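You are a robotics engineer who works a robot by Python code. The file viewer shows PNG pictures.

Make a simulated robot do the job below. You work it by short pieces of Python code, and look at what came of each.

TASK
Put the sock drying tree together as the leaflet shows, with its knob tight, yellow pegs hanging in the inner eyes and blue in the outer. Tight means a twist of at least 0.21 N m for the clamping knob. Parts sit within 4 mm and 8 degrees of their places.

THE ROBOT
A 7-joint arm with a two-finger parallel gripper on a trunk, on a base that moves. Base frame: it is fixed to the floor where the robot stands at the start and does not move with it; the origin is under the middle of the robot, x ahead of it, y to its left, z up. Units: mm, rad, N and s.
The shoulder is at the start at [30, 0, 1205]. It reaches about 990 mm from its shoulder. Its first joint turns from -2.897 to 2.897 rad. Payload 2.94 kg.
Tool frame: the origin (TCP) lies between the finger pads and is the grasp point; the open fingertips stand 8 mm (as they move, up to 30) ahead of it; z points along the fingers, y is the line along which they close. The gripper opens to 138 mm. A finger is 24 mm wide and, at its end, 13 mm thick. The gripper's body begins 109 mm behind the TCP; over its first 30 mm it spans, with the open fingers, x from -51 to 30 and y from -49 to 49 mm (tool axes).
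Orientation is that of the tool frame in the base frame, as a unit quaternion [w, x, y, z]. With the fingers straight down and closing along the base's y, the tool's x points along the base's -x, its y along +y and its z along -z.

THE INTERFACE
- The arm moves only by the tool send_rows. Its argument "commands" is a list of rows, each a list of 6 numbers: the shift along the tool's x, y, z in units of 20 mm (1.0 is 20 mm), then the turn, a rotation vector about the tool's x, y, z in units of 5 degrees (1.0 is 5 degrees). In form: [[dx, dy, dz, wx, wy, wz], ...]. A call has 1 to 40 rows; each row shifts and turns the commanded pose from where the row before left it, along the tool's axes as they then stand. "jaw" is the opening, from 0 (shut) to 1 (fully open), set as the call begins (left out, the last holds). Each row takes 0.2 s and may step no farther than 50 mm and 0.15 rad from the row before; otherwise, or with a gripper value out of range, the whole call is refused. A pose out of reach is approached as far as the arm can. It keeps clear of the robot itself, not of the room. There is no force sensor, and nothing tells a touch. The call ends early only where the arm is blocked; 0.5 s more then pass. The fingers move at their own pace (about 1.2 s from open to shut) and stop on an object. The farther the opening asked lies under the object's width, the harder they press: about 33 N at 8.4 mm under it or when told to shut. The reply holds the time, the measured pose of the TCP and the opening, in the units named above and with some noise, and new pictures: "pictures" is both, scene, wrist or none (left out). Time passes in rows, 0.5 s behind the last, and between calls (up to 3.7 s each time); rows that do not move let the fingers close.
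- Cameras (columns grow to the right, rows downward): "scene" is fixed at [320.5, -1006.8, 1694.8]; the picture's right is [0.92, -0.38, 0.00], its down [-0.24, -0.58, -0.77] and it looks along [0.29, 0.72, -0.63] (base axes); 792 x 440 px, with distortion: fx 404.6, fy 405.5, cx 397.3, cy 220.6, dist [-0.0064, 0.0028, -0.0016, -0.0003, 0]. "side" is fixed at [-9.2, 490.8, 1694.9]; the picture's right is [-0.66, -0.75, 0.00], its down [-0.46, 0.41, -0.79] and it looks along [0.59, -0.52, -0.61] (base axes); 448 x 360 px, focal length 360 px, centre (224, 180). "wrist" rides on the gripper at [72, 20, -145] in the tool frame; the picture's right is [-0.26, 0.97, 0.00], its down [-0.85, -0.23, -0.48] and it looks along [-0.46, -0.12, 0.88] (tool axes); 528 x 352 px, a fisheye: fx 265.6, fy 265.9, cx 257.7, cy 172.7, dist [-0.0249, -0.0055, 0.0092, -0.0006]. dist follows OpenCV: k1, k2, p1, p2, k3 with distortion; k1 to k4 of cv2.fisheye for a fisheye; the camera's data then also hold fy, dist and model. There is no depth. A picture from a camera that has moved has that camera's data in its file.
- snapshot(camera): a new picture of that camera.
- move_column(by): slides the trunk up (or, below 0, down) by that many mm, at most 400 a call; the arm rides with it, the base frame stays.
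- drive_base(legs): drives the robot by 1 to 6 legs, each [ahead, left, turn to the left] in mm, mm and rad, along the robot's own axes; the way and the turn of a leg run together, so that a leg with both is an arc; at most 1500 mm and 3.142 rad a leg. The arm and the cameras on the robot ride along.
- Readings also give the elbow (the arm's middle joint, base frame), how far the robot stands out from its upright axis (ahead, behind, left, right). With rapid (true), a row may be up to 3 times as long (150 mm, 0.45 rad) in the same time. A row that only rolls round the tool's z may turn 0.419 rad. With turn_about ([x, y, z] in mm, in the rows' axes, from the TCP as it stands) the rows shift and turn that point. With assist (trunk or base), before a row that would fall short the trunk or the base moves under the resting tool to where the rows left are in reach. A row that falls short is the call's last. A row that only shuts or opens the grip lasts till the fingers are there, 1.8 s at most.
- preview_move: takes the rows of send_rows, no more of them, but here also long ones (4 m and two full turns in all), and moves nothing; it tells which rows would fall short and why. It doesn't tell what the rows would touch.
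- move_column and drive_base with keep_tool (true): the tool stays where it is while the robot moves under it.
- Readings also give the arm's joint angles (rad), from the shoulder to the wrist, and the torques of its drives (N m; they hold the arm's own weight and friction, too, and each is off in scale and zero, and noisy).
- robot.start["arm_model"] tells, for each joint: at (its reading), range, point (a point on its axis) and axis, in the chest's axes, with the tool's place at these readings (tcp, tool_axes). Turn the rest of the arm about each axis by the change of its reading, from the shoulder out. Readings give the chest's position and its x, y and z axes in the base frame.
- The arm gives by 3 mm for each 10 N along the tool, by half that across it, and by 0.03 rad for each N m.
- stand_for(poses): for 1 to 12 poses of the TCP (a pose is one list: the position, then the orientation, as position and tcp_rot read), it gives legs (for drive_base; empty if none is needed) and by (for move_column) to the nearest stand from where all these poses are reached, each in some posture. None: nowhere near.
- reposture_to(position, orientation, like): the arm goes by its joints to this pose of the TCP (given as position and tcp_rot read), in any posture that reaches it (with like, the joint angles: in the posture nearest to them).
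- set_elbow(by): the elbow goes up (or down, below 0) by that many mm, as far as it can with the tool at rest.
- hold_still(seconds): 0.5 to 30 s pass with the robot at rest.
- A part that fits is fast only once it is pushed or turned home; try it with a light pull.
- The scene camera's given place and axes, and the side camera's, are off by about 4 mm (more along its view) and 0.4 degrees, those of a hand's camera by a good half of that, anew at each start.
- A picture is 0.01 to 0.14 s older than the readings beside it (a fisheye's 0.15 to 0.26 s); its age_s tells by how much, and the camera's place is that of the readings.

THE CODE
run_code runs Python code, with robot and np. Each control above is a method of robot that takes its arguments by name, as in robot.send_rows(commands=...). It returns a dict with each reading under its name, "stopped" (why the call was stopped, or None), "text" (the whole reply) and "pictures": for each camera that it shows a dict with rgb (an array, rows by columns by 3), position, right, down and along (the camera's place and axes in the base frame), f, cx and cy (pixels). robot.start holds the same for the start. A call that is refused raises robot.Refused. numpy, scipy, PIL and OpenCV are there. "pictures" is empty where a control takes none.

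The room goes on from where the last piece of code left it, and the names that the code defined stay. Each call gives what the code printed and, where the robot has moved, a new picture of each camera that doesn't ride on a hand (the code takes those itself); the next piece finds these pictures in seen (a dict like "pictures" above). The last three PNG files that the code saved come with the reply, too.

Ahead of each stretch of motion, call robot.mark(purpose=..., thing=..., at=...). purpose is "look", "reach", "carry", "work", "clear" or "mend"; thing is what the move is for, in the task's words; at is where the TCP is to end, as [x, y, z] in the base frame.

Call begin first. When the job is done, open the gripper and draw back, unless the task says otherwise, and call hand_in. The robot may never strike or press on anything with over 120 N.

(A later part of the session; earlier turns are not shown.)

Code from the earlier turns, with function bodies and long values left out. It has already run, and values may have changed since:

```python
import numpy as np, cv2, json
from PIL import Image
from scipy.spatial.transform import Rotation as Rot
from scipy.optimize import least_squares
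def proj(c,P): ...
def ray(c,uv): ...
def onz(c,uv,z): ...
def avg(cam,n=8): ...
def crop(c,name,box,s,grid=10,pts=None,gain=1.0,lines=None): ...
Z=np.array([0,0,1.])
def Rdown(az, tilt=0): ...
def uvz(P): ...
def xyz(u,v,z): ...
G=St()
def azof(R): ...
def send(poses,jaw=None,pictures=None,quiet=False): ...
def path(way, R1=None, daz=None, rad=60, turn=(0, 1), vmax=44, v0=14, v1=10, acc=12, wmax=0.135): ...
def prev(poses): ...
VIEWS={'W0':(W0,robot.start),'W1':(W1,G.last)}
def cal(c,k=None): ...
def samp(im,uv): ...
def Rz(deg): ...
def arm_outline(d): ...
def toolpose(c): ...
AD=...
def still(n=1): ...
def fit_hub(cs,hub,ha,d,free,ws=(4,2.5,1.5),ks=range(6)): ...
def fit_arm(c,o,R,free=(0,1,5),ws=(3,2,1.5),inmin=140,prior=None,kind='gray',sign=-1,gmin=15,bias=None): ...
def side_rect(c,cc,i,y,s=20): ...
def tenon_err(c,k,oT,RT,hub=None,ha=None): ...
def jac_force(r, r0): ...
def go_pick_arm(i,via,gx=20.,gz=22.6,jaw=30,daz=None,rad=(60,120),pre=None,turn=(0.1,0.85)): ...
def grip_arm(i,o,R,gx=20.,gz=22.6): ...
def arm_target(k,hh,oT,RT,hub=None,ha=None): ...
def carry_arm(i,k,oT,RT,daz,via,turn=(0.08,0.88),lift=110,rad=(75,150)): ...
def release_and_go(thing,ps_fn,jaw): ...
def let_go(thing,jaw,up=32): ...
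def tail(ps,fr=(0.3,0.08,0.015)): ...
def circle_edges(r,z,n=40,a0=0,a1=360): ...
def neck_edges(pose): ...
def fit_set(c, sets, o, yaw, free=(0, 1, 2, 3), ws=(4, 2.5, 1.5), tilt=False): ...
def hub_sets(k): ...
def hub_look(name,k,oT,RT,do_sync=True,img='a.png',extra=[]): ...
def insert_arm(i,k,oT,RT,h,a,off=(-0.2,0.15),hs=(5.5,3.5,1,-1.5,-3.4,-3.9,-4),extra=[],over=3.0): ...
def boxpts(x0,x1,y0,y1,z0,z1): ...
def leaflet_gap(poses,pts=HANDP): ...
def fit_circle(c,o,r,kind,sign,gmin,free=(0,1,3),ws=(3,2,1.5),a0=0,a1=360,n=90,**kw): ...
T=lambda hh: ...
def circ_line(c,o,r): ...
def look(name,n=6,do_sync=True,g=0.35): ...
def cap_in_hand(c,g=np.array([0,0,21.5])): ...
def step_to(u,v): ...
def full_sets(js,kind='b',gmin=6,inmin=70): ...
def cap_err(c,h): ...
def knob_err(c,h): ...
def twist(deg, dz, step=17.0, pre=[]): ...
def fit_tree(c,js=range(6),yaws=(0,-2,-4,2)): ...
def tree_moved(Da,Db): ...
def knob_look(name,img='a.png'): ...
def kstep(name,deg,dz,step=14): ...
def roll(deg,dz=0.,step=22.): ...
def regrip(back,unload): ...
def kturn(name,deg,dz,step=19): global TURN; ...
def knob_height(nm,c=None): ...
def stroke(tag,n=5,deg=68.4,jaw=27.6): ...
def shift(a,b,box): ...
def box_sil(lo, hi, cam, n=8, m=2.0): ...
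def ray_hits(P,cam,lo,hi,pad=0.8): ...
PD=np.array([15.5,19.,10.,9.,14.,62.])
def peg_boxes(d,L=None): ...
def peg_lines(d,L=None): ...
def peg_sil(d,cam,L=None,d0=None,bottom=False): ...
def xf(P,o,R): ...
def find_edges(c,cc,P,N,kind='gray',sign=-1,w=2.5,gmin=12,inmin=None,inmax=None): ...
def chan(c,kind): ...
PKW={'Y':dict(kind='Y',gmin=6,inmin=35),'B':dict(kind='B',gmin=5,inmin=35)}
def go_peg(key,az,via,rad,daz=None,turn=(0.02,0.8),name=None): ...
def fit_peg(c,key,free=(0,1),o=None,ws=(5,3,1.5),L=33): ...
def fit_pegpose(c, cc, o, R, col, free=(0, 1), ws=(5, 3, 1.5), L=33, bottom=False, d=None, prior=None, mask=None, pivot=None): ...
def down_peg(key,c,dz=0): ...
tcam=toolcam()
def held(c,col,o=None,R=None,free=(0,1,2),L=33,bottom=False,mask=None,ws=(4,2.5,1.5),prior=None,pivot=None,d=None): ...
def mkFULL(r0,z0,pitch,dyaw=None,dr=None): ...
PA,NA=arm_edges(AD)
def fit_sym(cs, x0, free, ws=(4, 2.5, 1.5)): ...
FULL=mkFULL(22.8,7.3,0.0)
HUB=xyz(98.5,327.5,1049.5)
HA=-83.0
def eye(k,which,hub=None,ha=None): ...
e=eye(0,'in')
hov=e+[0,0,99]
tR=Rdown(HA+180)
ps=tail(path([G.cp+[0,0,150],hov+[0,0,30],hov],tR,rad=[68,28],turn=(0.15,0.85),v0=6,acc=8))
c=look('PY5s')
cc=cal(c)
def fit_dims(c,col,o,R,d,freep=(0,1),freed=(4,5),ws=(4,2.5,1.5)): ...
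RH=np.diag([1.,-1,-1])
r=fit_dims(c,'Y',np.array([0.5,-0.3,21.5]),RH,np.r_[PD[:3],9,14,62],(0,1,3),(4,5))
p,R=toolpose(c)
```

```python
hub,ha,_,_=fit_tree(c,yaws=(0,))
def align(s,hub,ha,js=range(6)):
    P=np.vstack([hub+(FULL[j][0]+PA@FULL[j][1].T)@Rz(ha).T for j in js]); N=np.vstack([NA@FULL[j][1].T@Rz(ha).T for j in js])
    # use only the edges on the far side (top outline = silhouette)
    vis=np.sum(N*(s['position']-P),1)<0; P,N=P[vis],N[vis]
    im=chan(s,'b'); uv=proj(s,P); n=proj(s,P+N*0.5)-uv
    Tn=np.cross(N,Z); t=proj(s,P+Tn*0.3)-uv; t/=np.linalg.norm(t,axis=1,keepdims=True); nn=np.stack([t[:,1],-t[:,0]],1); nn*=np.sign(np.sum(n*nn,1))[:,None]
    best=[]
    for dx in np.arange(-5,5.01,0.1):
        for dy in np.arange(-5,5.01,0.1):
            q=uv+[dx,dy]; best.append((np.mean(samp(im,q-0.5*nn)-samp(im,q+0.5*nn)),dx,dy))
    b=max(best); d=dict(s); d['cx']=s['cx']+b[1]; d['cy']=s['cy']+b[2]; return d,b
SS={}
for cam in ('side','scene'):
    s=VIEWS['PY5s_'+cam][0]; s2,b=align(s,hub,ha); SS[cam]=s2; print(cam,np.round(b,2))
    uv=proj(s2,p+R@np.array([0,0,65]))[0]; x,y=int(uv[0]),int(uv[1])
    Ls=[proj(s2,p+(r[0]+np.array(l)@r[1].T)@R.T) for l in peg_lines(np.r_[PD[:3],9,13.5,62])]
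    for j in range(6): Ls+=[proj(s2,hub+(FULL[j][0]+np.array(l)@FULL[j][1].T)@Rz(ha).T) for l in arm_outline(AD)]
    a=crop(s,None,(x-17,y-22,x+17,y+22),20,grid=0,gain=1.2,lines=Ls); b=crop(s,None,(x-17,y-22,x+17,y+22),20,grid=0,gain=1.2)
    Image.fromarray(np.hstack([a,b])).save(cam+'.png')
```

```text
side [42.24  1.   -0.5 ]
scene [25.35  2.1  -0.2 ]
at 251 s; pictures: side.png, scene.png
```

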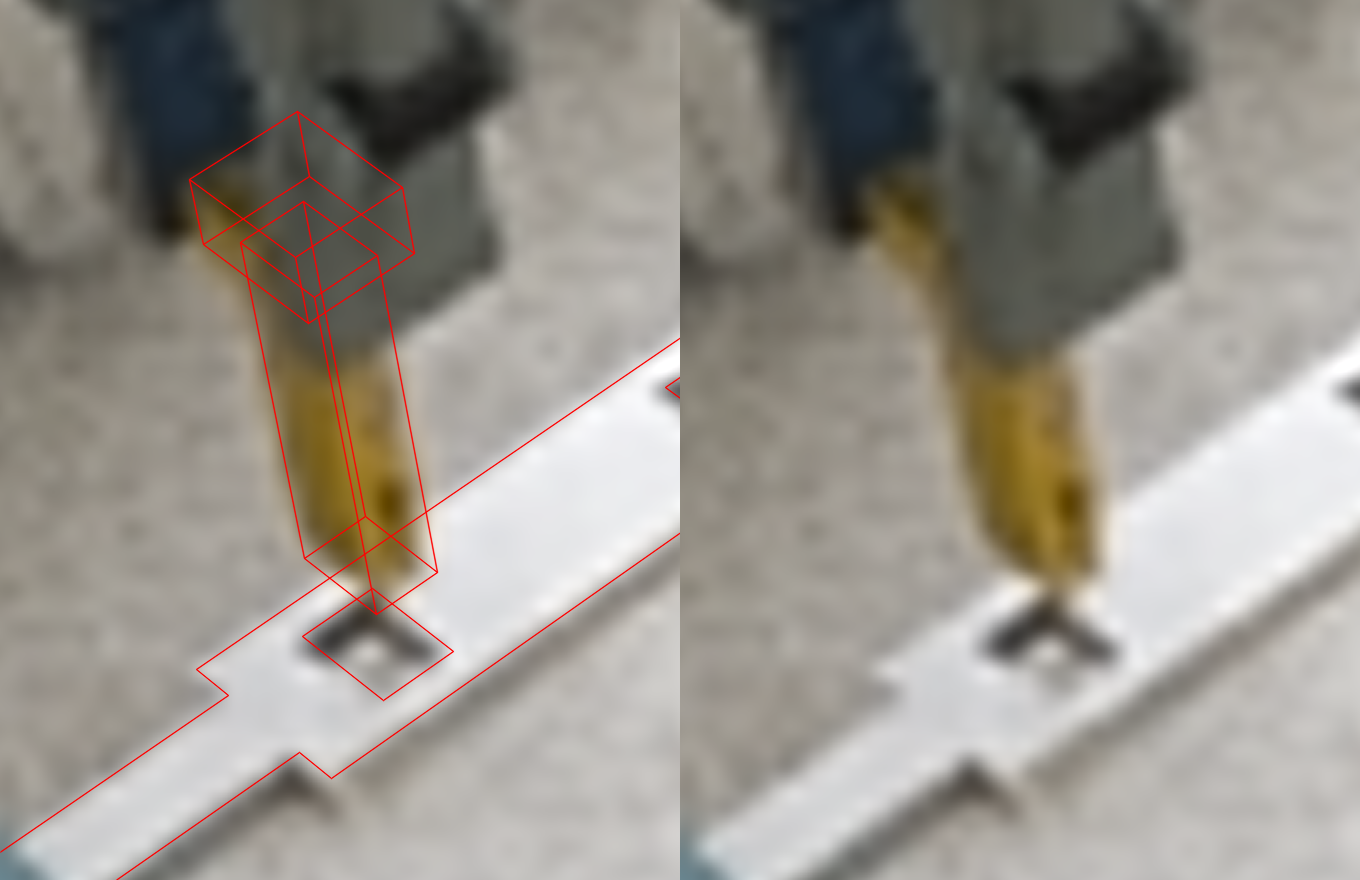

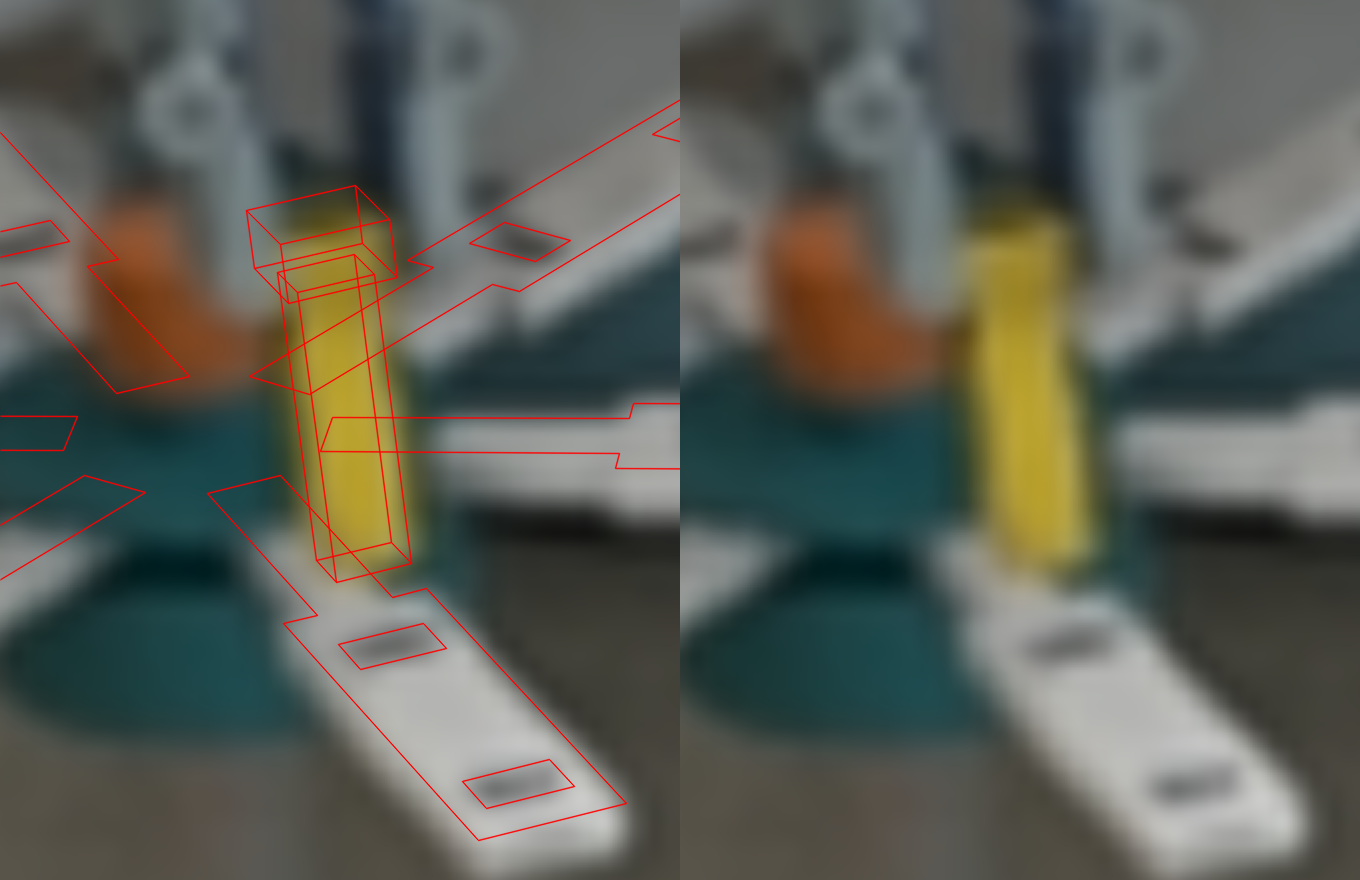

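```python
Pl=xyz(400,-70,1030)
rows=[]
for n,(cv,_) in VIEWS.items():
    if 'model' not in cv or 'fish' not in str(cv.get('model')): continue
    d=Pl-cv['position']; a=np.degrees(np.arccos(d@cv['along']/np.linalg.norm(d)))
    if a<55: rows.append((round(np.linalg.norm(d)),round(a),n))
print(sorted(rows)[:12])
ims=[]
for _,_,n in sorted(rows)[:4]: ims.append(crop(VIEWS[n][0],None,(0,0,528,352),1.3,grid=0))
Image.fromarray(np.vstack([np.hstack(ims[:2]),np.hstack(ims[2:4])])).save('a.png')
```

```text
[(543, 47, 'PY5s'), (547, 53, 'W11'), (547, 53, 'W12'), (548, 53, 'W10'), (553, 52, 'W9'), (560, 50, 'W13'), (561, 50, 'W8'), (568, 42, 'A4p'), (575, 40, 'A4m'), (577, 47, 'W7'), (579, 39, 'A4s'), (582, 54, 'K10_2')]
at 251 s; pictures: a.png
```

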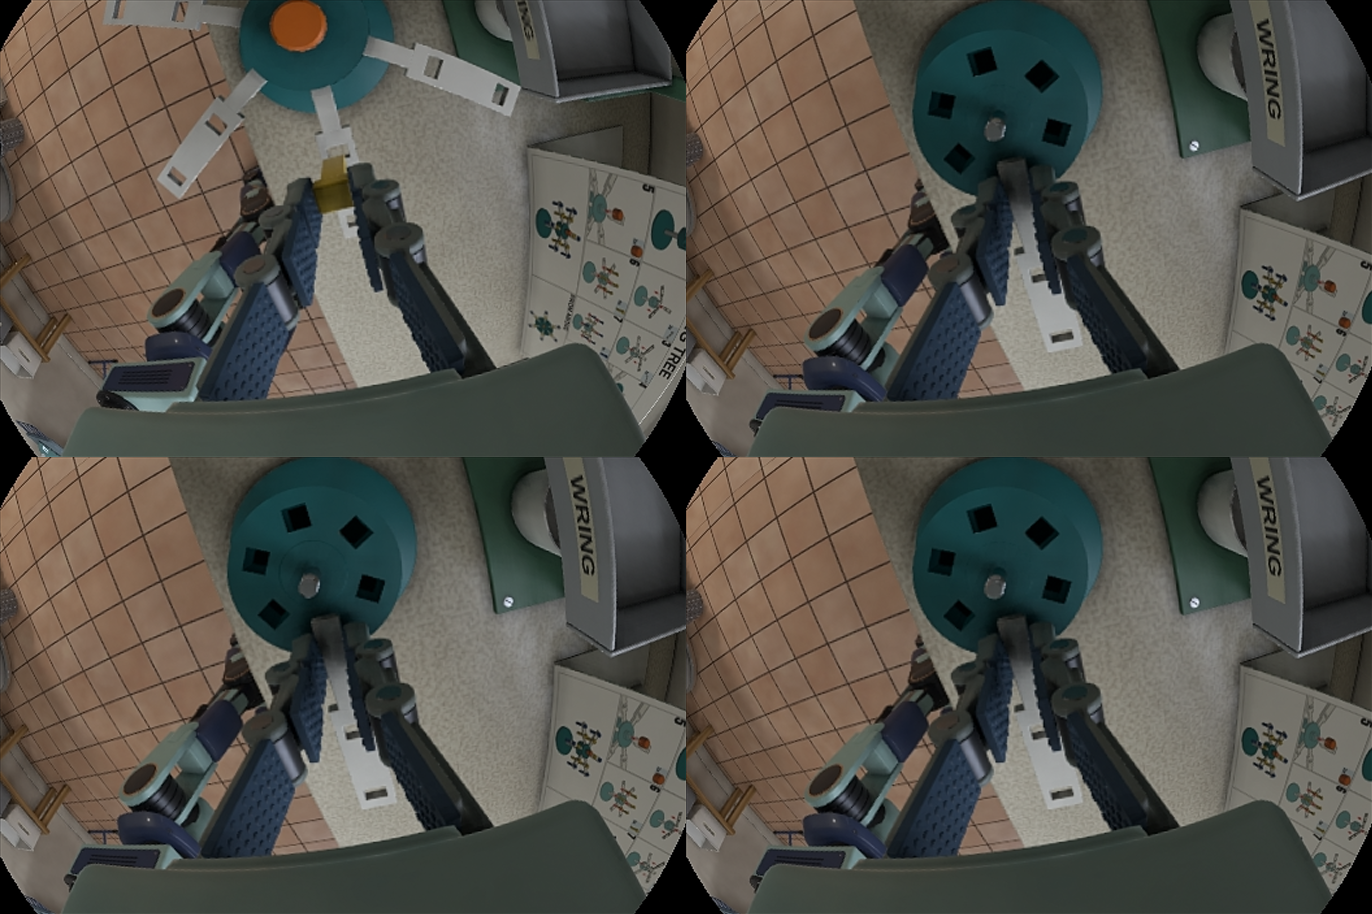

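```python
from scipy.ndimage import gaussian_filter
s=avg('side',30); s['cx']=s['cx']; uv=proj(s,p+R@np.array([0,0,65]))[0]; x,y=int(uv[0]),int(uv[1])
a=s['rgb']; yel=(a[...,0]+a[...,1])/2-a[...,2]
np.set_printoptions(linewidth=220,suppress=True)
print(x,y); print(np.round(a[y-4:y+16,x-7:x+10,2]).astype(int)); 
im=[crop(np.repeat(a[...,k:k+1],3,2),None,(x-12,y-16,x+14,y+18),17,grid=0) for k in (0,2)]+[crop(a,None,(x-12,y-16,x+14,y+18),17,grid=0,gain=1.2)]
Image.fromarray(np.hstack(im)).save('a.png')
im=[crop(np.repeat(c['rgb'][...,k:k+1],3,2),None,(238,104,278,150),12,grid=5) for k in (0,2)]+[crop(c['rgb'],None,(238,104,278,150),12,grid=0,gain=1.2)]
Image.fromarray(np.hstack(im)).save('b.png')
```

```text
139 228
[[111 107 111 117  64  52  45  39  55  66  99 138 142 130 131 140 141]
 [114 114 124 119  83  48  39  42  54  59  76 135 139 132 133 142 137]
 [115 117 120 120  93  46  31  27  51  58  70 130 136 136 140 140 133]
 [107 110 116 126 108  47  29  27  46  40  67 123 138 137 139 139 140]
 [113 124 125 131 119  52  30  21  40  43  57 108 143 143 146 143 161]
 [118 123 123 124 120  66  34  21  33  35  50  94 138 141 145 176 196]
 [121 126 126 126 127  87  39  24  30  27  12  71 138 159 188 196 197]
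 [118 120 123 125 127 104  45  29  29  31   3  71 159 196 199 196 196]
 [130 130 133 132 128 124  58  32  23  45  27  73 171 192 194 191 191]
 [130 134 124 127 118 129 101  50  27  46  32  72 171 192 193 190 190]
 [124 126 126 136 130 128 127 112  65  56  65  86 167 187 191 191 190]
 [131 130 126 129 129 137 159 190 163  82 104 162 180 188 189 189 188]
 [125 131 127 131 135 166 188 171  90  47 113 178 189 187 186 185 187]
 [128 124 131 157 179 183 141  71  50  63  69 115 184 190 187 188 188]
 [127 132 161 177 181 172 106  63 112 158 102  70 106 186 189 186 152]
 [138 174 176 176 176 183 185 154 149 129 123 140 153 188 178 134 109]
 [120 132 169 175 174 177 181 177 170 145 142 177 185 165 114 101 108]
 [132 149 169 173 172 177 177 171 172 167 177 179 150 113 106 123 143]
 [165 175 176 175 173 177 179 175 174 173 154 119 109 110 127 143 153]
 [179 176 176 179 178 164 180 179 173 143 114 111 119 137 141 150 148]]
at 251 s; pictures: a.png, b.png
```

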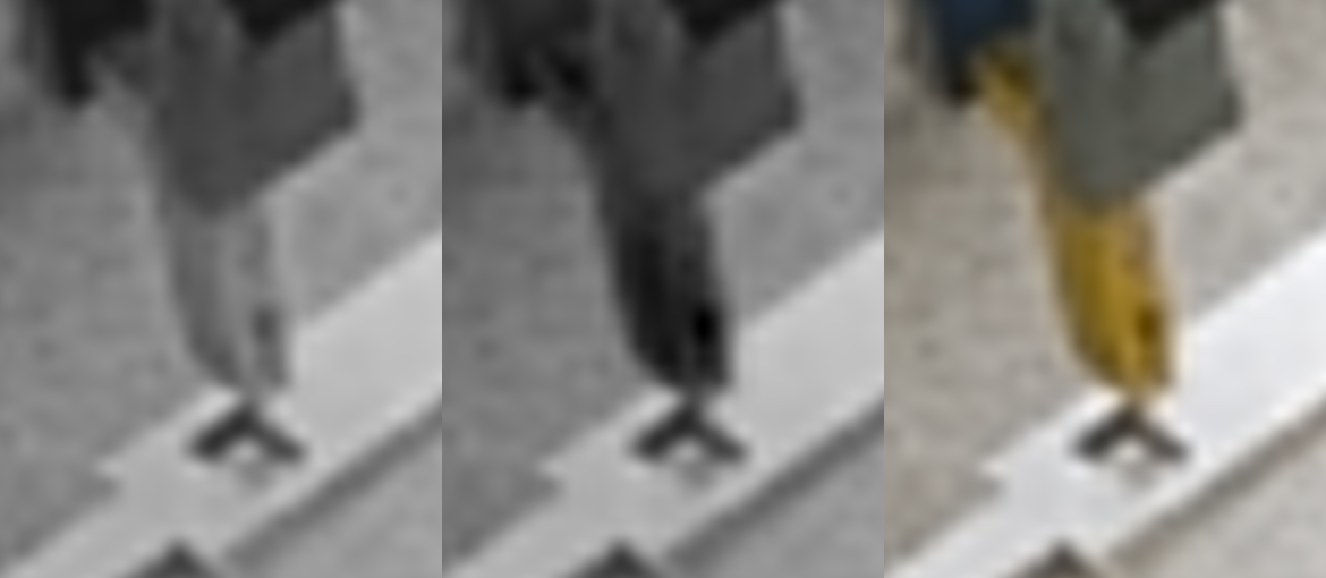

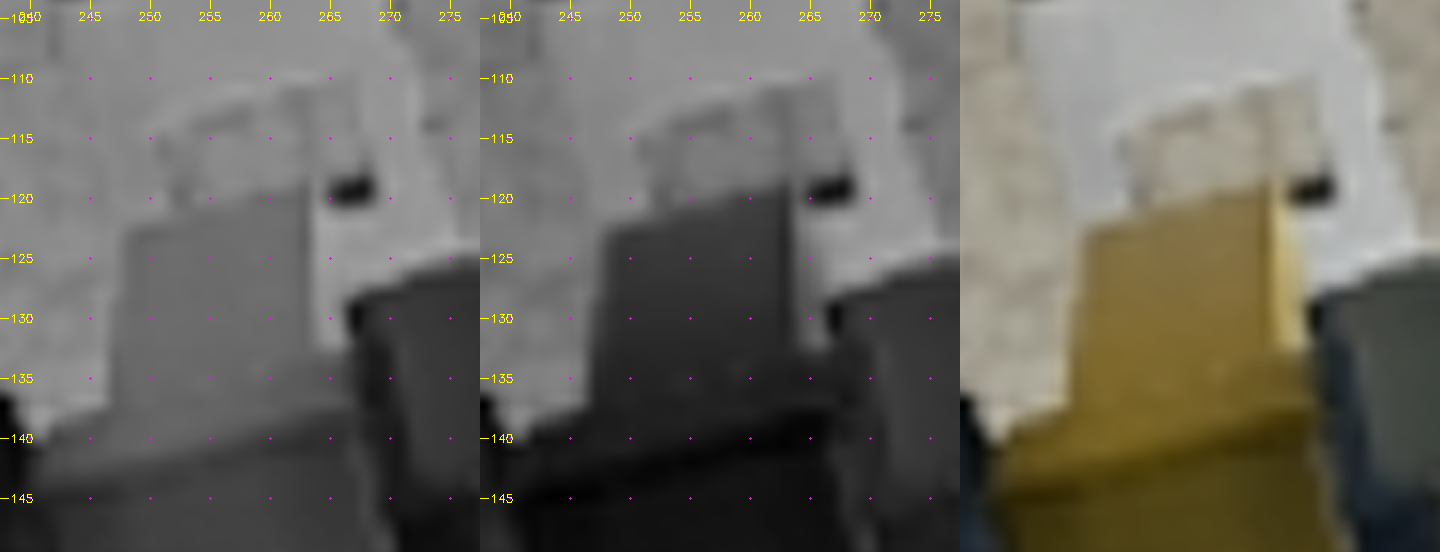

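```python
def edge_line(c,a,b,kind,sign=0,w=2.0,n=12,m=0.15):
    # refine the picture line a-b; returns point, direction, points
    im=chan(c,kind); a=np.array(a,float); b=np.array(b,float); t=(b-a)/np.linalg.norm(b-a); nn=np.array([t[1],-t[0]])
    P=a+np.linspace(m,1-m,n)[:,None]*(b-a); s=np.arange(-w-1.75,w+1.76,0.125); pr=samp(im,P[:,None,:]+s[None,:,None]*nn)
    g=np.gradient(pr,s,axis=1); g=np.abs(g) if sign==0 else g*sign; Q=[];Gs=[]
    for i in range(n):
        j=np.argmax(np.where(np.abs(s)<=w,g[i],-1e9)); mm=np.abs(s-s[j])<=1.25; ww=np.clip(g[i]-0.4*g[i,j],0,None)*mm
        Q.append(P[i]+nn*(ww*s).sum()/max(ww.sum(),1e-9)); Gs.append(g[i,j])
    return np.array(Q),np.array(Gs)
def toolpt(uv,z): return onz(tcam,np.atleast_2d(uv),z)
def onx(uv,x):
    d=ray(tcam,np.atleast_2d(uv)); return tcam['position']+d*((x-tcam['position'][0])/d[:,0])[:,None]
Qt,g=edge_line(c,(247.9,122.7),(263.4,118.5),'b'); print(g.round(0))
for z in (76,78,80.5,83): P=toolpt(Qt,z); print(z,'tip edge x',P[:,0].round(2),'y',P[[0,-1],1].round(1))
Ql,g=edge_line(c,(246.6,137),(247.9,122.7),'b'); print(g.round(0)); Qr,g=edge_line(c,(263.6,132.5),(263.4,118.5),'r'); print(g.round(0))
for xx in (3,4,5):
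    A,B=onx(Ql,xx),onx(Qr,xx); print(xx,'left y',A[:,1].round(2),'z',A[[0,-1],2].round(1)); print('  right y',B[:,1].round(2),'z',B[[0,-1],2].round(1))
Qb,g=edge_line(c,(248,164),(272,158),'b'); print(g.round(0))
for z in (20,21.5,23): print(z,'head back x',toolpt(Qb,z)[:,0].round(2))
Qf,g=edge_line(c,(241,144),(266,137.4),'r',w=1.5); print(g.round(0))
for z in (20,21.5,23): print(z,'head front x',toolpt(Qf,z)[:,0].round(2))
E=eye(0,'in',hub,ha); print('eye in tool',(R.T@(E-p)).round(2))
o_,R_,x_,n_,e_=fit_arm(c,hub+Rz(ha)@FULL[0][0],Rz(ha),free=(0,1),kind='b',gmin=5,inmin=50); print(x_.round(2),n_,e_)
Ls=[proj(cc,hub+(FULL[j][0]+np.array(l)@FULL[j][1].T)@Rz(ha).T) for j in range(6) for l in arm_outline(AD)]
crop(c,'a.png',(225,60,305,190),8,grid=0,gain=1.3,lines=Ls)
```

```text
[46. 36. 23. 17. 29. 29. 27. 26. 31. 36. 37. 36.]
76 tip edge x [4.97 5.06 4.58 4.53 5.12 5.06 4.96 5.11 5.24 5.25 5.04 4.91] y [-4.8  4.8]
78 tip edge x [4.37 4.47 3.98 3.93 4.52 4.46 4.37 4.52 4.64 4.66 4.44 4.31] y [-5.   4.7]
80.5 tip edge x [3.63 3.72 3.23 3.18 3.78 3.72 3.62 3.78 3.9  3.91 3.7  3.57] y [-5.3  4.5]
83 tip edge x [2.88 2.98 2.48 2.43 3.03 2.97 2.87 3.03 3.16 3.17 2.95 2.82] y [-5.6  4.4]
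[69. 67. 56. 44. 41. 41. 39. 34. 35. 34. 35. 37.]
[35. 40. 41. 42. 45. 49. 54. 57. 59. 62. 59. 47.]
3 left y [-7.71 -7.77 -7.85 -7.87 -7.92 -7.97 -7.97 -7.74 -7.48 -7.47 -7.52 -7.63] z [51.7 76.4]
  right y [6.07 6.01 6.03 6.08 6.12 6.17 6.22 6.28 6.34 6.38 6.39 7.47] z [51.7 76.1]
4 left y [-7.31 -7.37 -7.44 -7.46 -7.51 -7.56 -7.56 -7.33 -7.08 -7.06 -7.12 -7.22] z [48.8 73.2]
  right y [6.27 6.21 6.23 6.28 6.32 6.37 6.41 6.47 6.53 6.57 6.58 7.64] z [48.9 72.8]
5 left y [-6.9  -6.96 -7.03 -7.05 -7.1  -7.15 -7.15 -6.92 -6.68 -6.66 -6.72 -6.82] z [45.9 69.9]
  right y [6.47 6.41 6.43 6.48 6.52 6.57 6.61 6.67 6.73 6.77 6.78 7.82] z [46.  69.6]
[54. 62. 49. 52. 71. 77. 76. 67. 76. 82. 61. 75.]
20 head back x [-6.39 -6.49 -6.45 -6.22 -6.45 -6.72 -6.8  -6.51 -6.56 -6.78 -6.61 -6.48]
21.5 head back x [-7.1  -7.2  -7.15 -6.92 -7.16 -7.43 -7.51 -7.22 -7.27 -7.49 -7.32 -7.19]
23 head back x [-7.8  -7.91 -7.86 -7.63 -7.87 -8.14 -8.23 -7.93 -7.98 -8.21 -8.04 -7.9 ]
[17. 15. 16. 22. 20. 18. 18. 17. 17. 18. 19. 15.]
20 head front x [8.63 8.5  8.91 8.8  8.62 8.59 8.62 8.56 8.55 8.82 8.72 8.94]
21.5 head front x [8.06 7.93 8.35 8.23 8.05 8.02 8.05 7.99 7.98 8.25 8.15 8.38]
23 head front x [7.49 7.36 7.78 7.66 7.48 7.45 7.48 7.42 7.41 7.69 7.58 7.81]
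eye in tool [ 0.1   2.84 99.56]
[-0.2  -0.11] 84 0.18696812943900087
at 251 s; pictures: a.png
```

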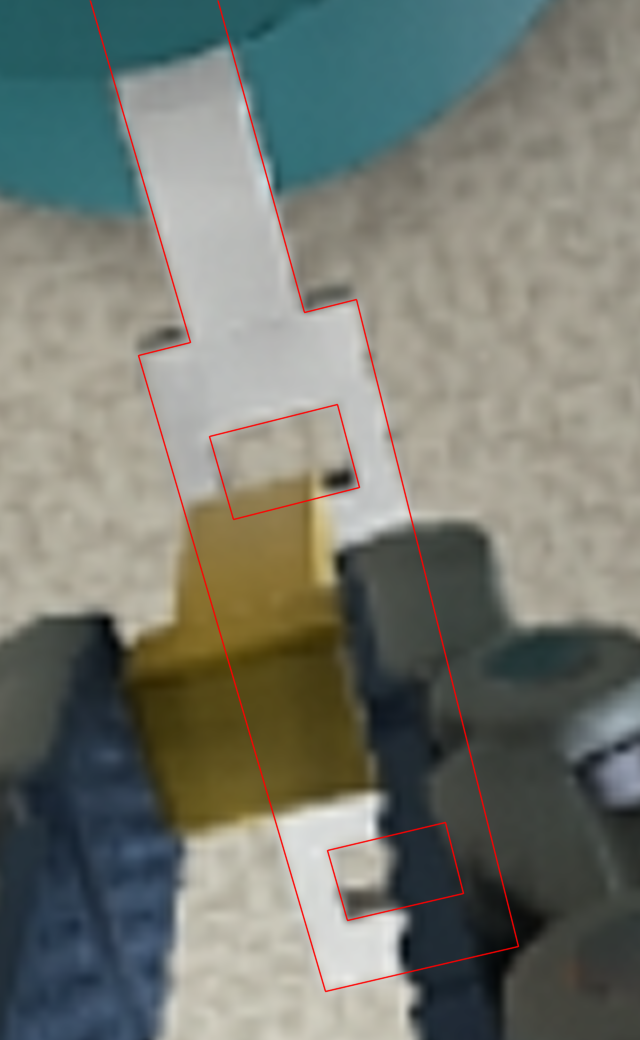

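```python
def eye_in_tool(c,k,which,verbose=True):
    p,R=toolpose(c); hub,ha,n,e=fit_tree(c,yaws=(0,))
    Rk=Rz(ha+60*k); o_,R_,x_,n_,e_=fit_arm(c,hub+Rz(ha)@FULL[k][0],Rk,free=(0,1),kind='b',gmin=5,inmin=50,prior=(0.3,0.3))
    E=eye(k,which,hub,ha); El=E+Rk@np.r_[x_,0]; Et=R.T@(El-p); yaw=(ha+60*k-azof(R)+90)%180-90
    if verbose: print('tree',uvz(hub).round(2),'%.2f'%ha,n,'%.2f'%e,'| arm',x_.round(2),n_,'| eye in tool',Et.round(2),'yaw %.2f'%yaw)
    return Et,yaw,hub,ha
TIP=np.array([0.0,-0.45,80.0])
Et,yaw,hub,ha=eye_in_tool(c,0,'in')
d=Et-TIP; tp=G.cp+R@(d-[0,0,2.5]); print(d.round(2))
robot.mark(purpose='carry',thing='yellow peg 6',at=(G.cp+R@(d+[0,0,49])).tolist())
ps=tail(path([G.cp+R@np.r_[d[:2],d[2]*0.5],tp],Rz(yaw)@G.cR,rad=[5],vmax=9,v0=6,v1=4,acc=3),fr=(0.2,)); send(ps)
c=look('PY5m',do_sync=False); cc=cal(c); p,R=toolpose(c); Rm0=G.last
Et,yaw,hub,ha=eye_in_tool(c,0,'in'); print((Et-TIP).round(2))
Ls=[proj(cc,hub+(FULL[j][0]+np.array(l)@FULL[j][1].T)@Rz(ha).T) for j in range(6) for l in arm_outline(AD)]
Image.fromarray(np.hstack([crop(c,None,(230,95,285,150),12,grid=0,gain=1.3,lines=Ls),crop(c,None,(230,95,285,150),12,grid=0,gain=1.3)])).save('a.png')
s=avg('side',10); uv=proj(s,p+R@np.array([0,0,70]))[0]; x,y=int(uv[0]),int(uv[1]); crop(s,'b.png',(x-17,y-20,x+17,y+16),20,grid=0,gain=1.2)
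```

```text
tree [  98.85  328.13 1047.46] -82.90 [85, 138, 0, 0, 90, 137] 0.21 | arm [-0.18 -0.1 ] 84 | eye in tool [ 0.28  2.74 99.57] yaw -0.30
[ 0.28  3.19 19.57]
t 251.5 stop None p [ 570.3  245.7 1136.3] uv [ 95.8 233.9] az 96.9 open 19.8 | err [-0.4 -1.4 -1. ] [0.09 0.05 0.05]
   q [-0.944, 0.518, -0.115, 1.421, 0.063, 1.204, 2.426] tq [-0.01, -16.64, 0.31, -8.33, -0.16, -0.19, 0.07] base [252.9, -223.0, 0.159] chest [253.2, -224.1, 1205.0]
PY5m tool [  96.66  235.22 1138.42] az 96.91 off cmd (u,v,z) [0.25 0.01 1.16] rot [ 0.14 -0.05  0.06]
tree [  98.6   327.59 1048.57] -82.89 [81, 138, 0, 0, 94, 138] 0.22 | arm [-0.17  0.02] 79 | eye in tool [-0.59 -0.76 82.54] yaw 0.20
[-0.59 -0.31  2.54]
at 252 s; pictures: scene, side, a.png, b.png
```

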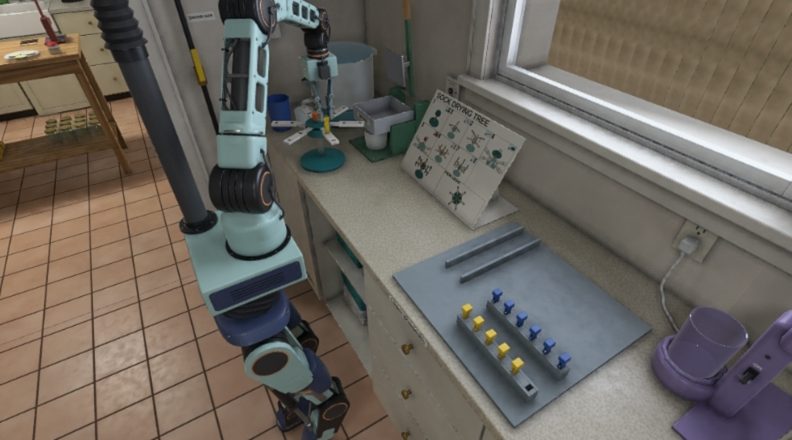

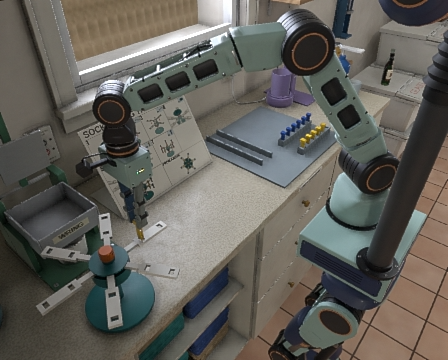

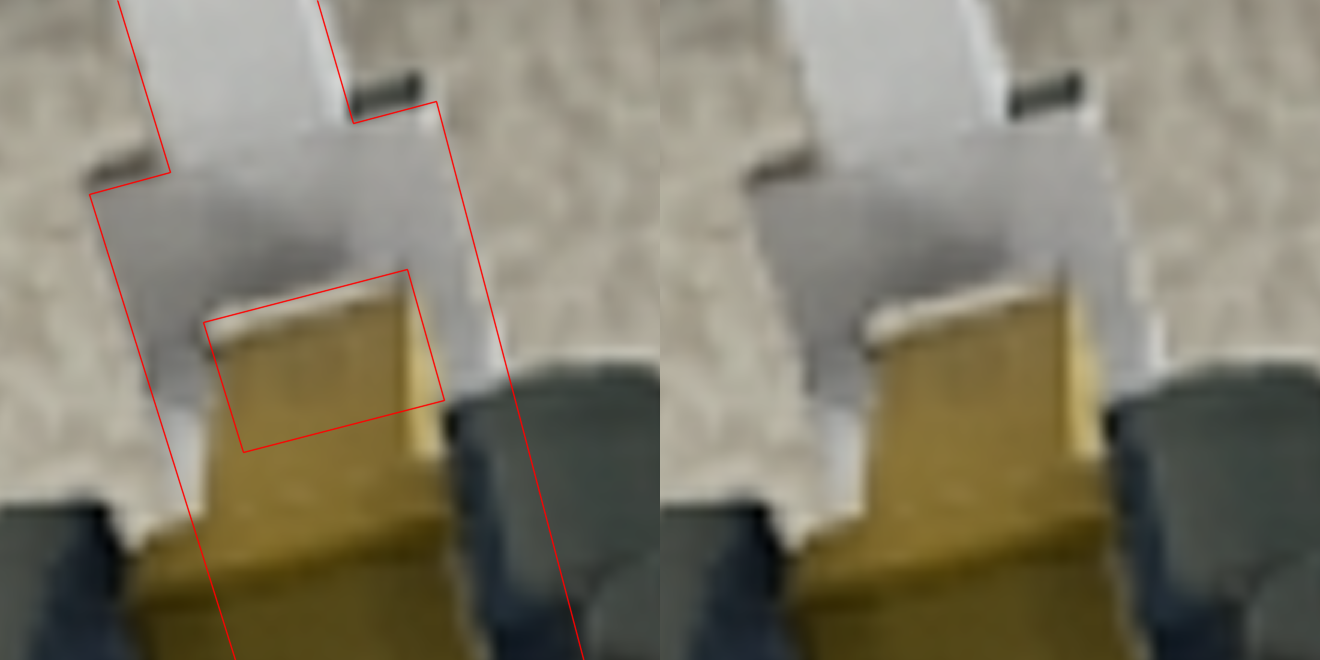

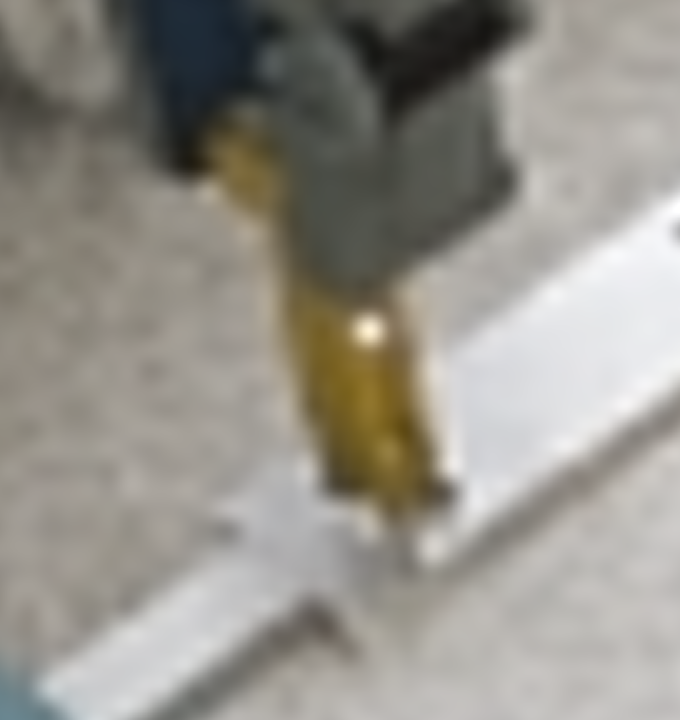

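```python
d=Et-TIP; tp=G.cp+R@(d+[0,0,5]); c0=c
ps=[(G.cp+R@np.r_[d[:2]*0.9,1.5],G.cR),(G.cp+R@np.r_[d[:2],4.5],G.cR),(G.cp+R@np.r_[d[:2],d[2]+4.5],G.cR),(tp,G.cR)]; send(ps)
c=look('PY5n',do_sync=False); cc=cal(c); p,R=toolpose(c); print('F',jac_force(G.last,Rm0))
Et,yaw,hub,ha=eye_in_tool(c,0,'in'); print((Et-TIP).round(2)); print('head shift px',shift(c0,c,(240,138,274,166)))
Ls=[proj(cc,hub+(FULL[j][0]+np.array(l)@FULL[j][1].T)@Rz(ha).T) for j in range(6) for l in arm_outline(AD)]
Image.fromarray(np.hstack([crop(c,None,(230,95,285,150),12,grid=0,gain=1.3,lines=Ls),crop(c,None,(230,95,285,150),12,grid=0,gain=1.3)])).save('a.png')
s=avg('side',10); uv=proj(s,p+R@np.array([0,0,70]))[0]; x,y=int(uv[0]),int(uv[1]); crop(s,'b.png',(x-17,y-20,x+17,y+16),20,grid=0,gain=1.2)
```

```text
t 252.6 stop None p [ 569.3  245.8 1129. ] uv [ 94.8 234.2] az 96.9 open 19.8 | err [-1.2 -0.7 -0.7] [0.09 0.05 0.05]
   q [-0.944, 0.52, -0.115, 1.44, 0.063, 1.182, 2.426] tq [0.52, -16.44, 0.13, -8.33, -0.07, -0.17, 0.04] base [252.9, -223.0, 0.159] chest [253.3, -224.0, 1205.0]
PY5n tool [  95.79  234.03 1130.19] az 96.87 off cmd (u,v,z) [-0.31 -0.63  0.48] rot [0.09 0.05 0.03]
F [-0.6  0.2  0.3]
tree [  98.53  327.22 1048.83] -82.91 [81, 138, 0, 0, 86, 138] 0.20 | arm [-0.22  0.09] 82 | eye in tool [ 0.38  0.2  74.07] yaw 0.22
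[ 0.38  0.65 -5.93]
head shift px (array([-0.02, -0.02], dtype=float32), 0.999)
at 253 s; pictures: scene, side, a.png, b.png
```

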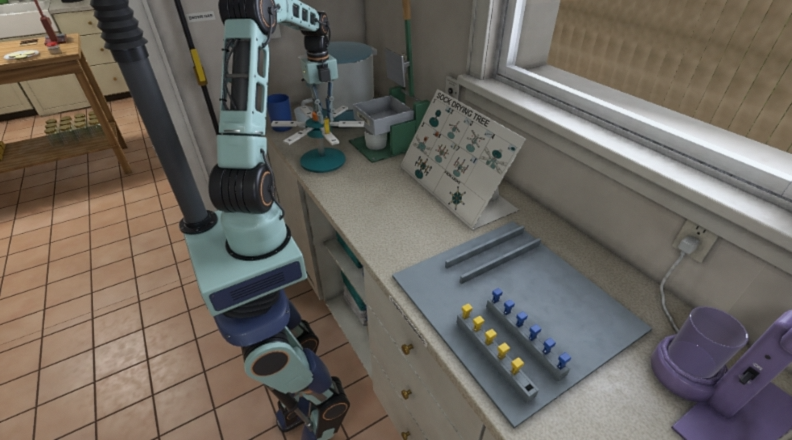

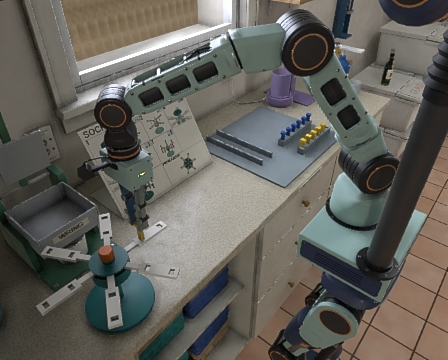

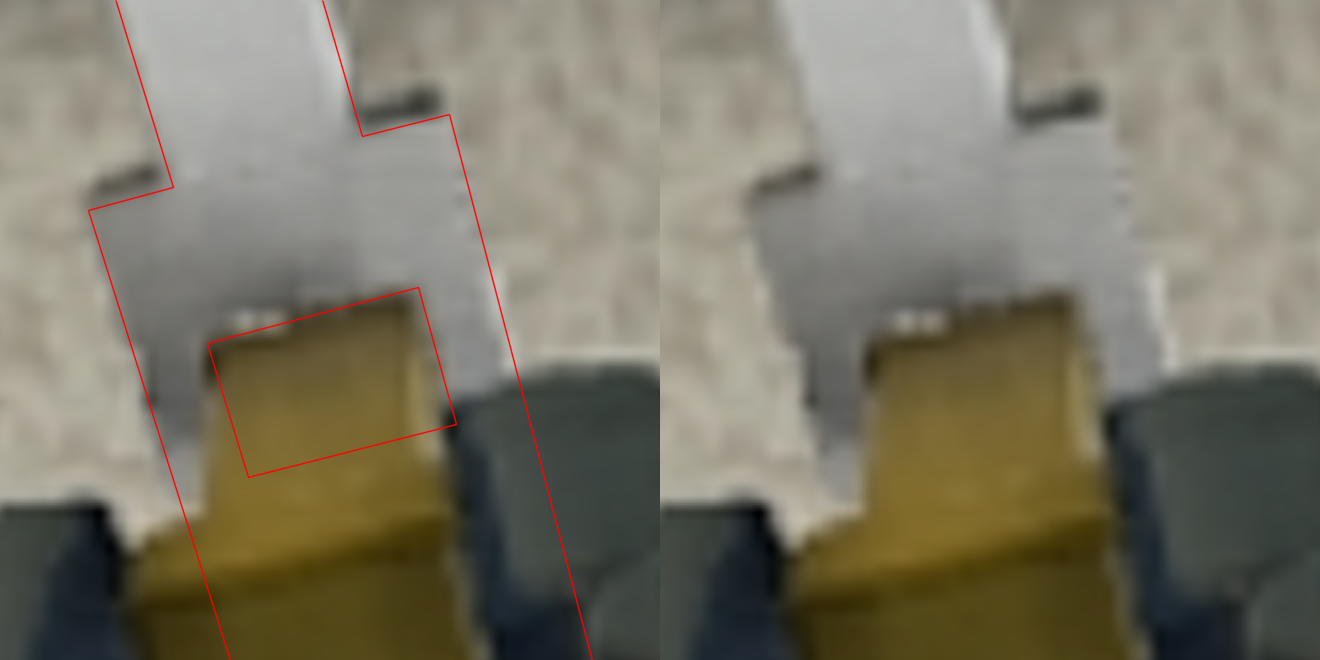

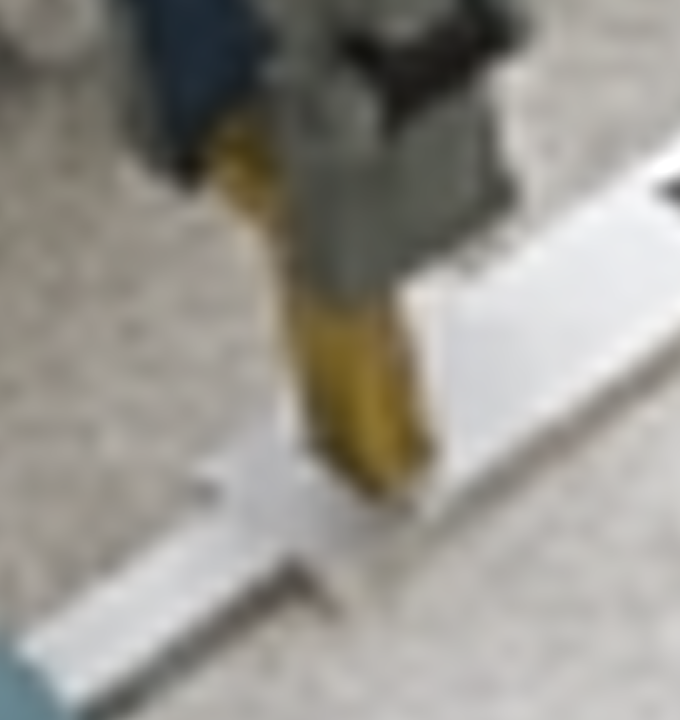

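```python
cs=VIEWS['PY5s'][0]; Qh,g=edge_line(cs,(241,139.7),(246.3,137.6),'b',w=1.5,n=5); print('head underside z',onx(Qh,8.1)[:,2].round(1),g.round(0))
Qh,g=edge_line(cs,(263.8,133),(266.3,132.4),'r',w=1.5,n=3); print('head underside z',onx(Qh,8.1)[:,2].round(1),g.round(0))
d=Et-np.array([0.4,-0.35,32.8]); tp=G.cp+R@d; print(d.round(2))
ps=tail(path([tp],vmax=14,v0=7,v1=4,acc=4),fr=(0.2,)); send(ps)
c=look('PY5p',do_sync=False); cc=cal(c); p,R=toolpose(c); print('F',jac_force(G.last,Rm0))
Et,yaw,hub,ha=eye_in_tool(c,0,'in'); print('head shift px',shift(c0,c,(246,146,270,162)))
Ls=[proj(cc,hub+(FULL[j][0]+np.array(l)@FULL[j][1].T)@Rz(ha).T) for j in range(6) for l in arm_outline(AD)]
Image.fromarray(np.hstack([crop(c,None,(230,115,285,170),12,grid=0,gain=1.3,lines=Ls),crop(c,None,(230,115,285,170),12,grid=0,gain=1.3)])).save('a.png')
s=avg('side',10); uv=proj(s,p+R@np.array([0,0,45]))[0]; x,y=int(uv[0]),int(uv[1]); crop(s,'b.png',(x-20,y-20,x+20,y+20),18,grid=0,gain=1.2)
```

```text
head underside z [30.6 31.  31.1 31.7 31.7] [66. 54. 44. 56. 69.]
head underside z [31.6 31.5 31.3] [22. 36. 47.]
[-0.02  0.55 41.27]
t 254.0 stop None p [ 570.7  246.6 1088.6] uv [ 96.3 234.7] az 96.9 open 19.8 | err [-0.3 -0.1  0.2] [0.09 0.05 0.05]
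   q [-0.942, 0.56, -0.112, 1.497, 0.07, 1.084, 2.419] tq [0.63, -15.35, 0.0, -7.04, -0.1, -0.2, -0.04] base [252.9, -223.0, 0.159] chest [253.1, -224.2, 1205.1]
PY5p tool [  95.5   234.5  1088.36] az 96.84 off cmd (u,v,z) [-1.15 -0.23 -0.08] rot [ 0.26 -0.06  0.  ]
F [-0.3  1.1  2.4]
tree [  98.09  327.82 1047.12] -82.93 [64, 138, 0, 0, 72, 134] 0.26 | arm [-0.26  0.04] 65 | eye in tool [ 0.56 -0.12 33.94] yaw 0.22
head shift px (array([ 0.09, -0.14], dtype=float32), 0.961)
at 254 s; pictures: scene, side, a.png, b.png
```

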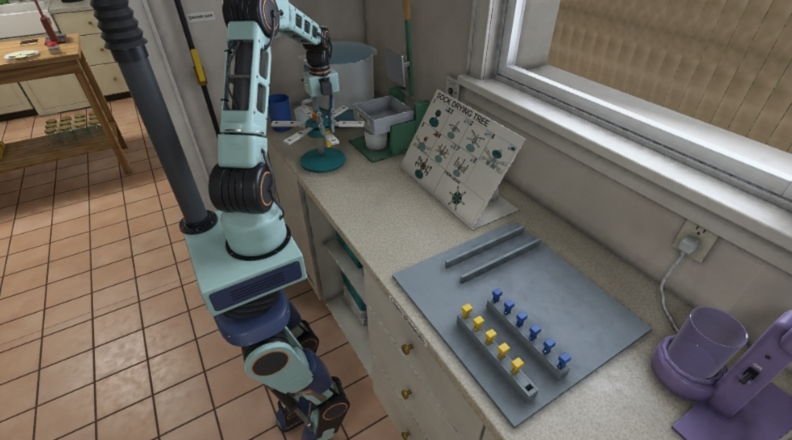

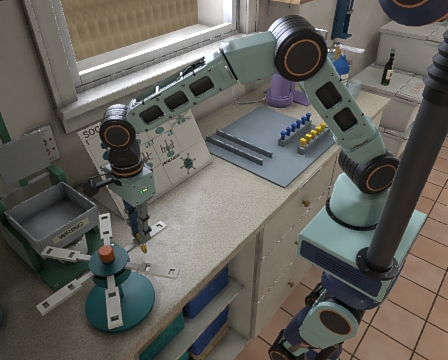

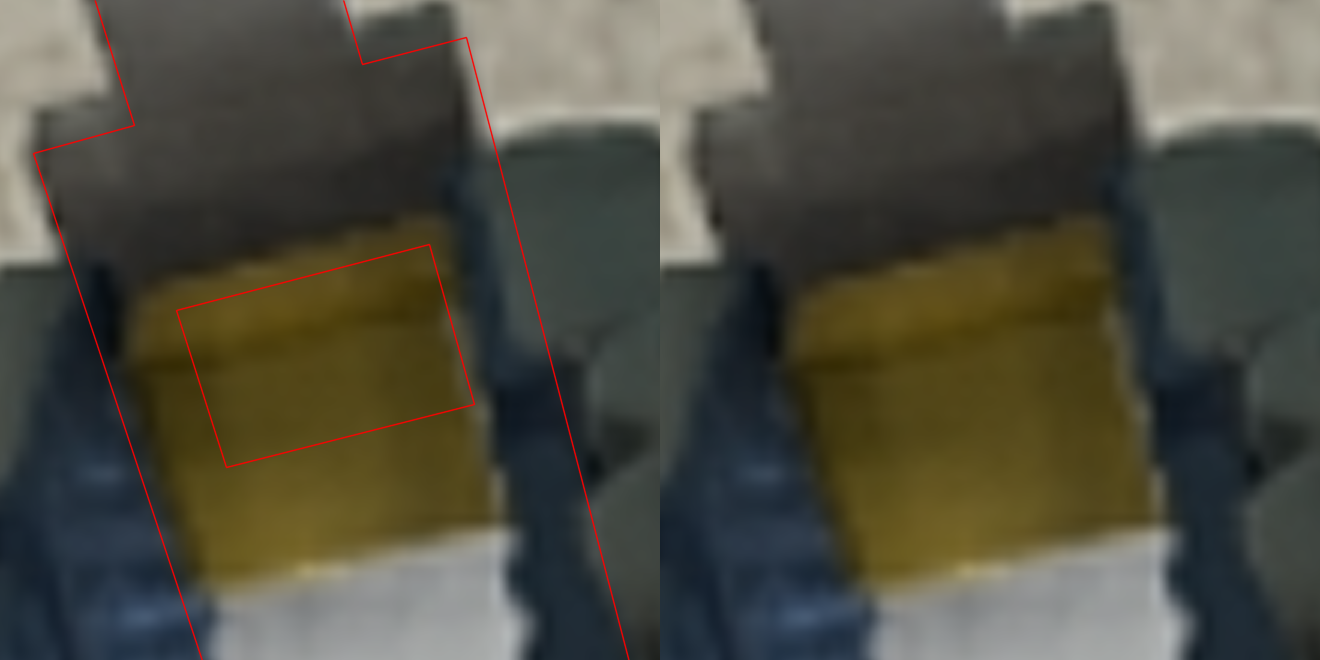

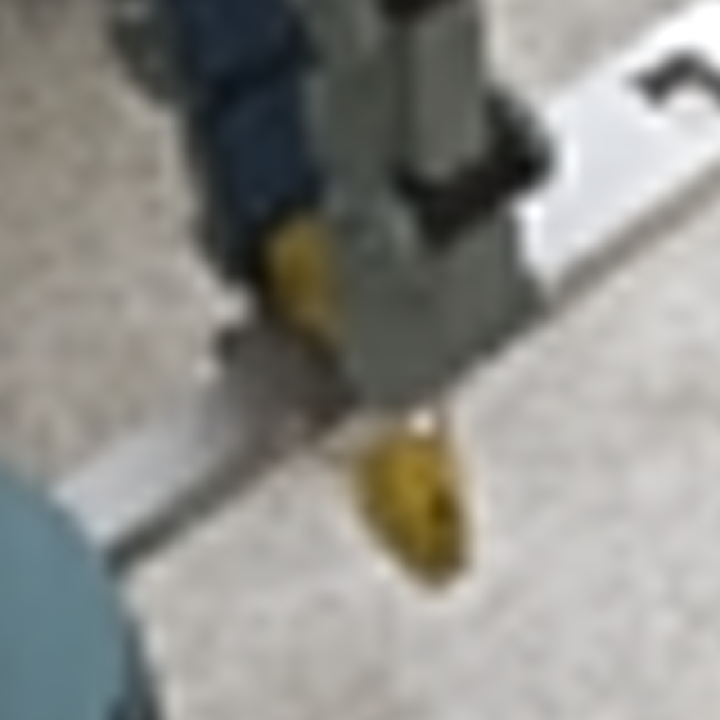

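```python
robot.mark(purpose='clear',thing='yellow peg 6',at=(G.cp+[0,0,60]).tolist())
send(still(2),jaw=36); c1=c
c=look('PY5r'); cc=cal(c); p,R=toolpose(c)
Et,yaw,hub,ha=eye_in_tool(c,0,'in'); print('head shift px',shift(c1,c,(246,146,270,162)))
Image.fromarray(np.hstack([crop(c1,None,(225,115,290,180),10,grid=0,gain=1.3),crop(c,None,(225,115,290,180),10,grid=0,gain=1.3)])).save('a.png')
```

```text
t 254.8 stop None p [ 569.5  246.  1087.5] uv [ 95.  234.3] az 96.9 open 36.1 | err [-1.5 -0.7 -0.9] [0.09 0.05 0.05]
   q [-0.942, 0.56, -0.112, 1.499, 0.07, 1.082, 2.419] tq [0.34, -17.05, 0.1, -8.38, -0.1, -0.1, 0.06] base [252.9, -223.0, 0.159] chest [253.3, -224.0, 1205.0]
PY5r tool [  96.16  233.82 1086.75] az 96.92 off cmd (u,v,z) [-0.5  -0.91 -1.69] rot [ 0.2  -0.    0.08]
tree [  98.82  327.24 1048.14] -82.83 [85, 138, 0, 0, 70, 133] 0.24 | arm [-0.15  0.01] 88 | eye in tool [ 0.6   0.13 31.31] yaw 0.25
head shift px (array([nan, nan]), 0)
at 255 s; pictures: scene, side, a.png
```

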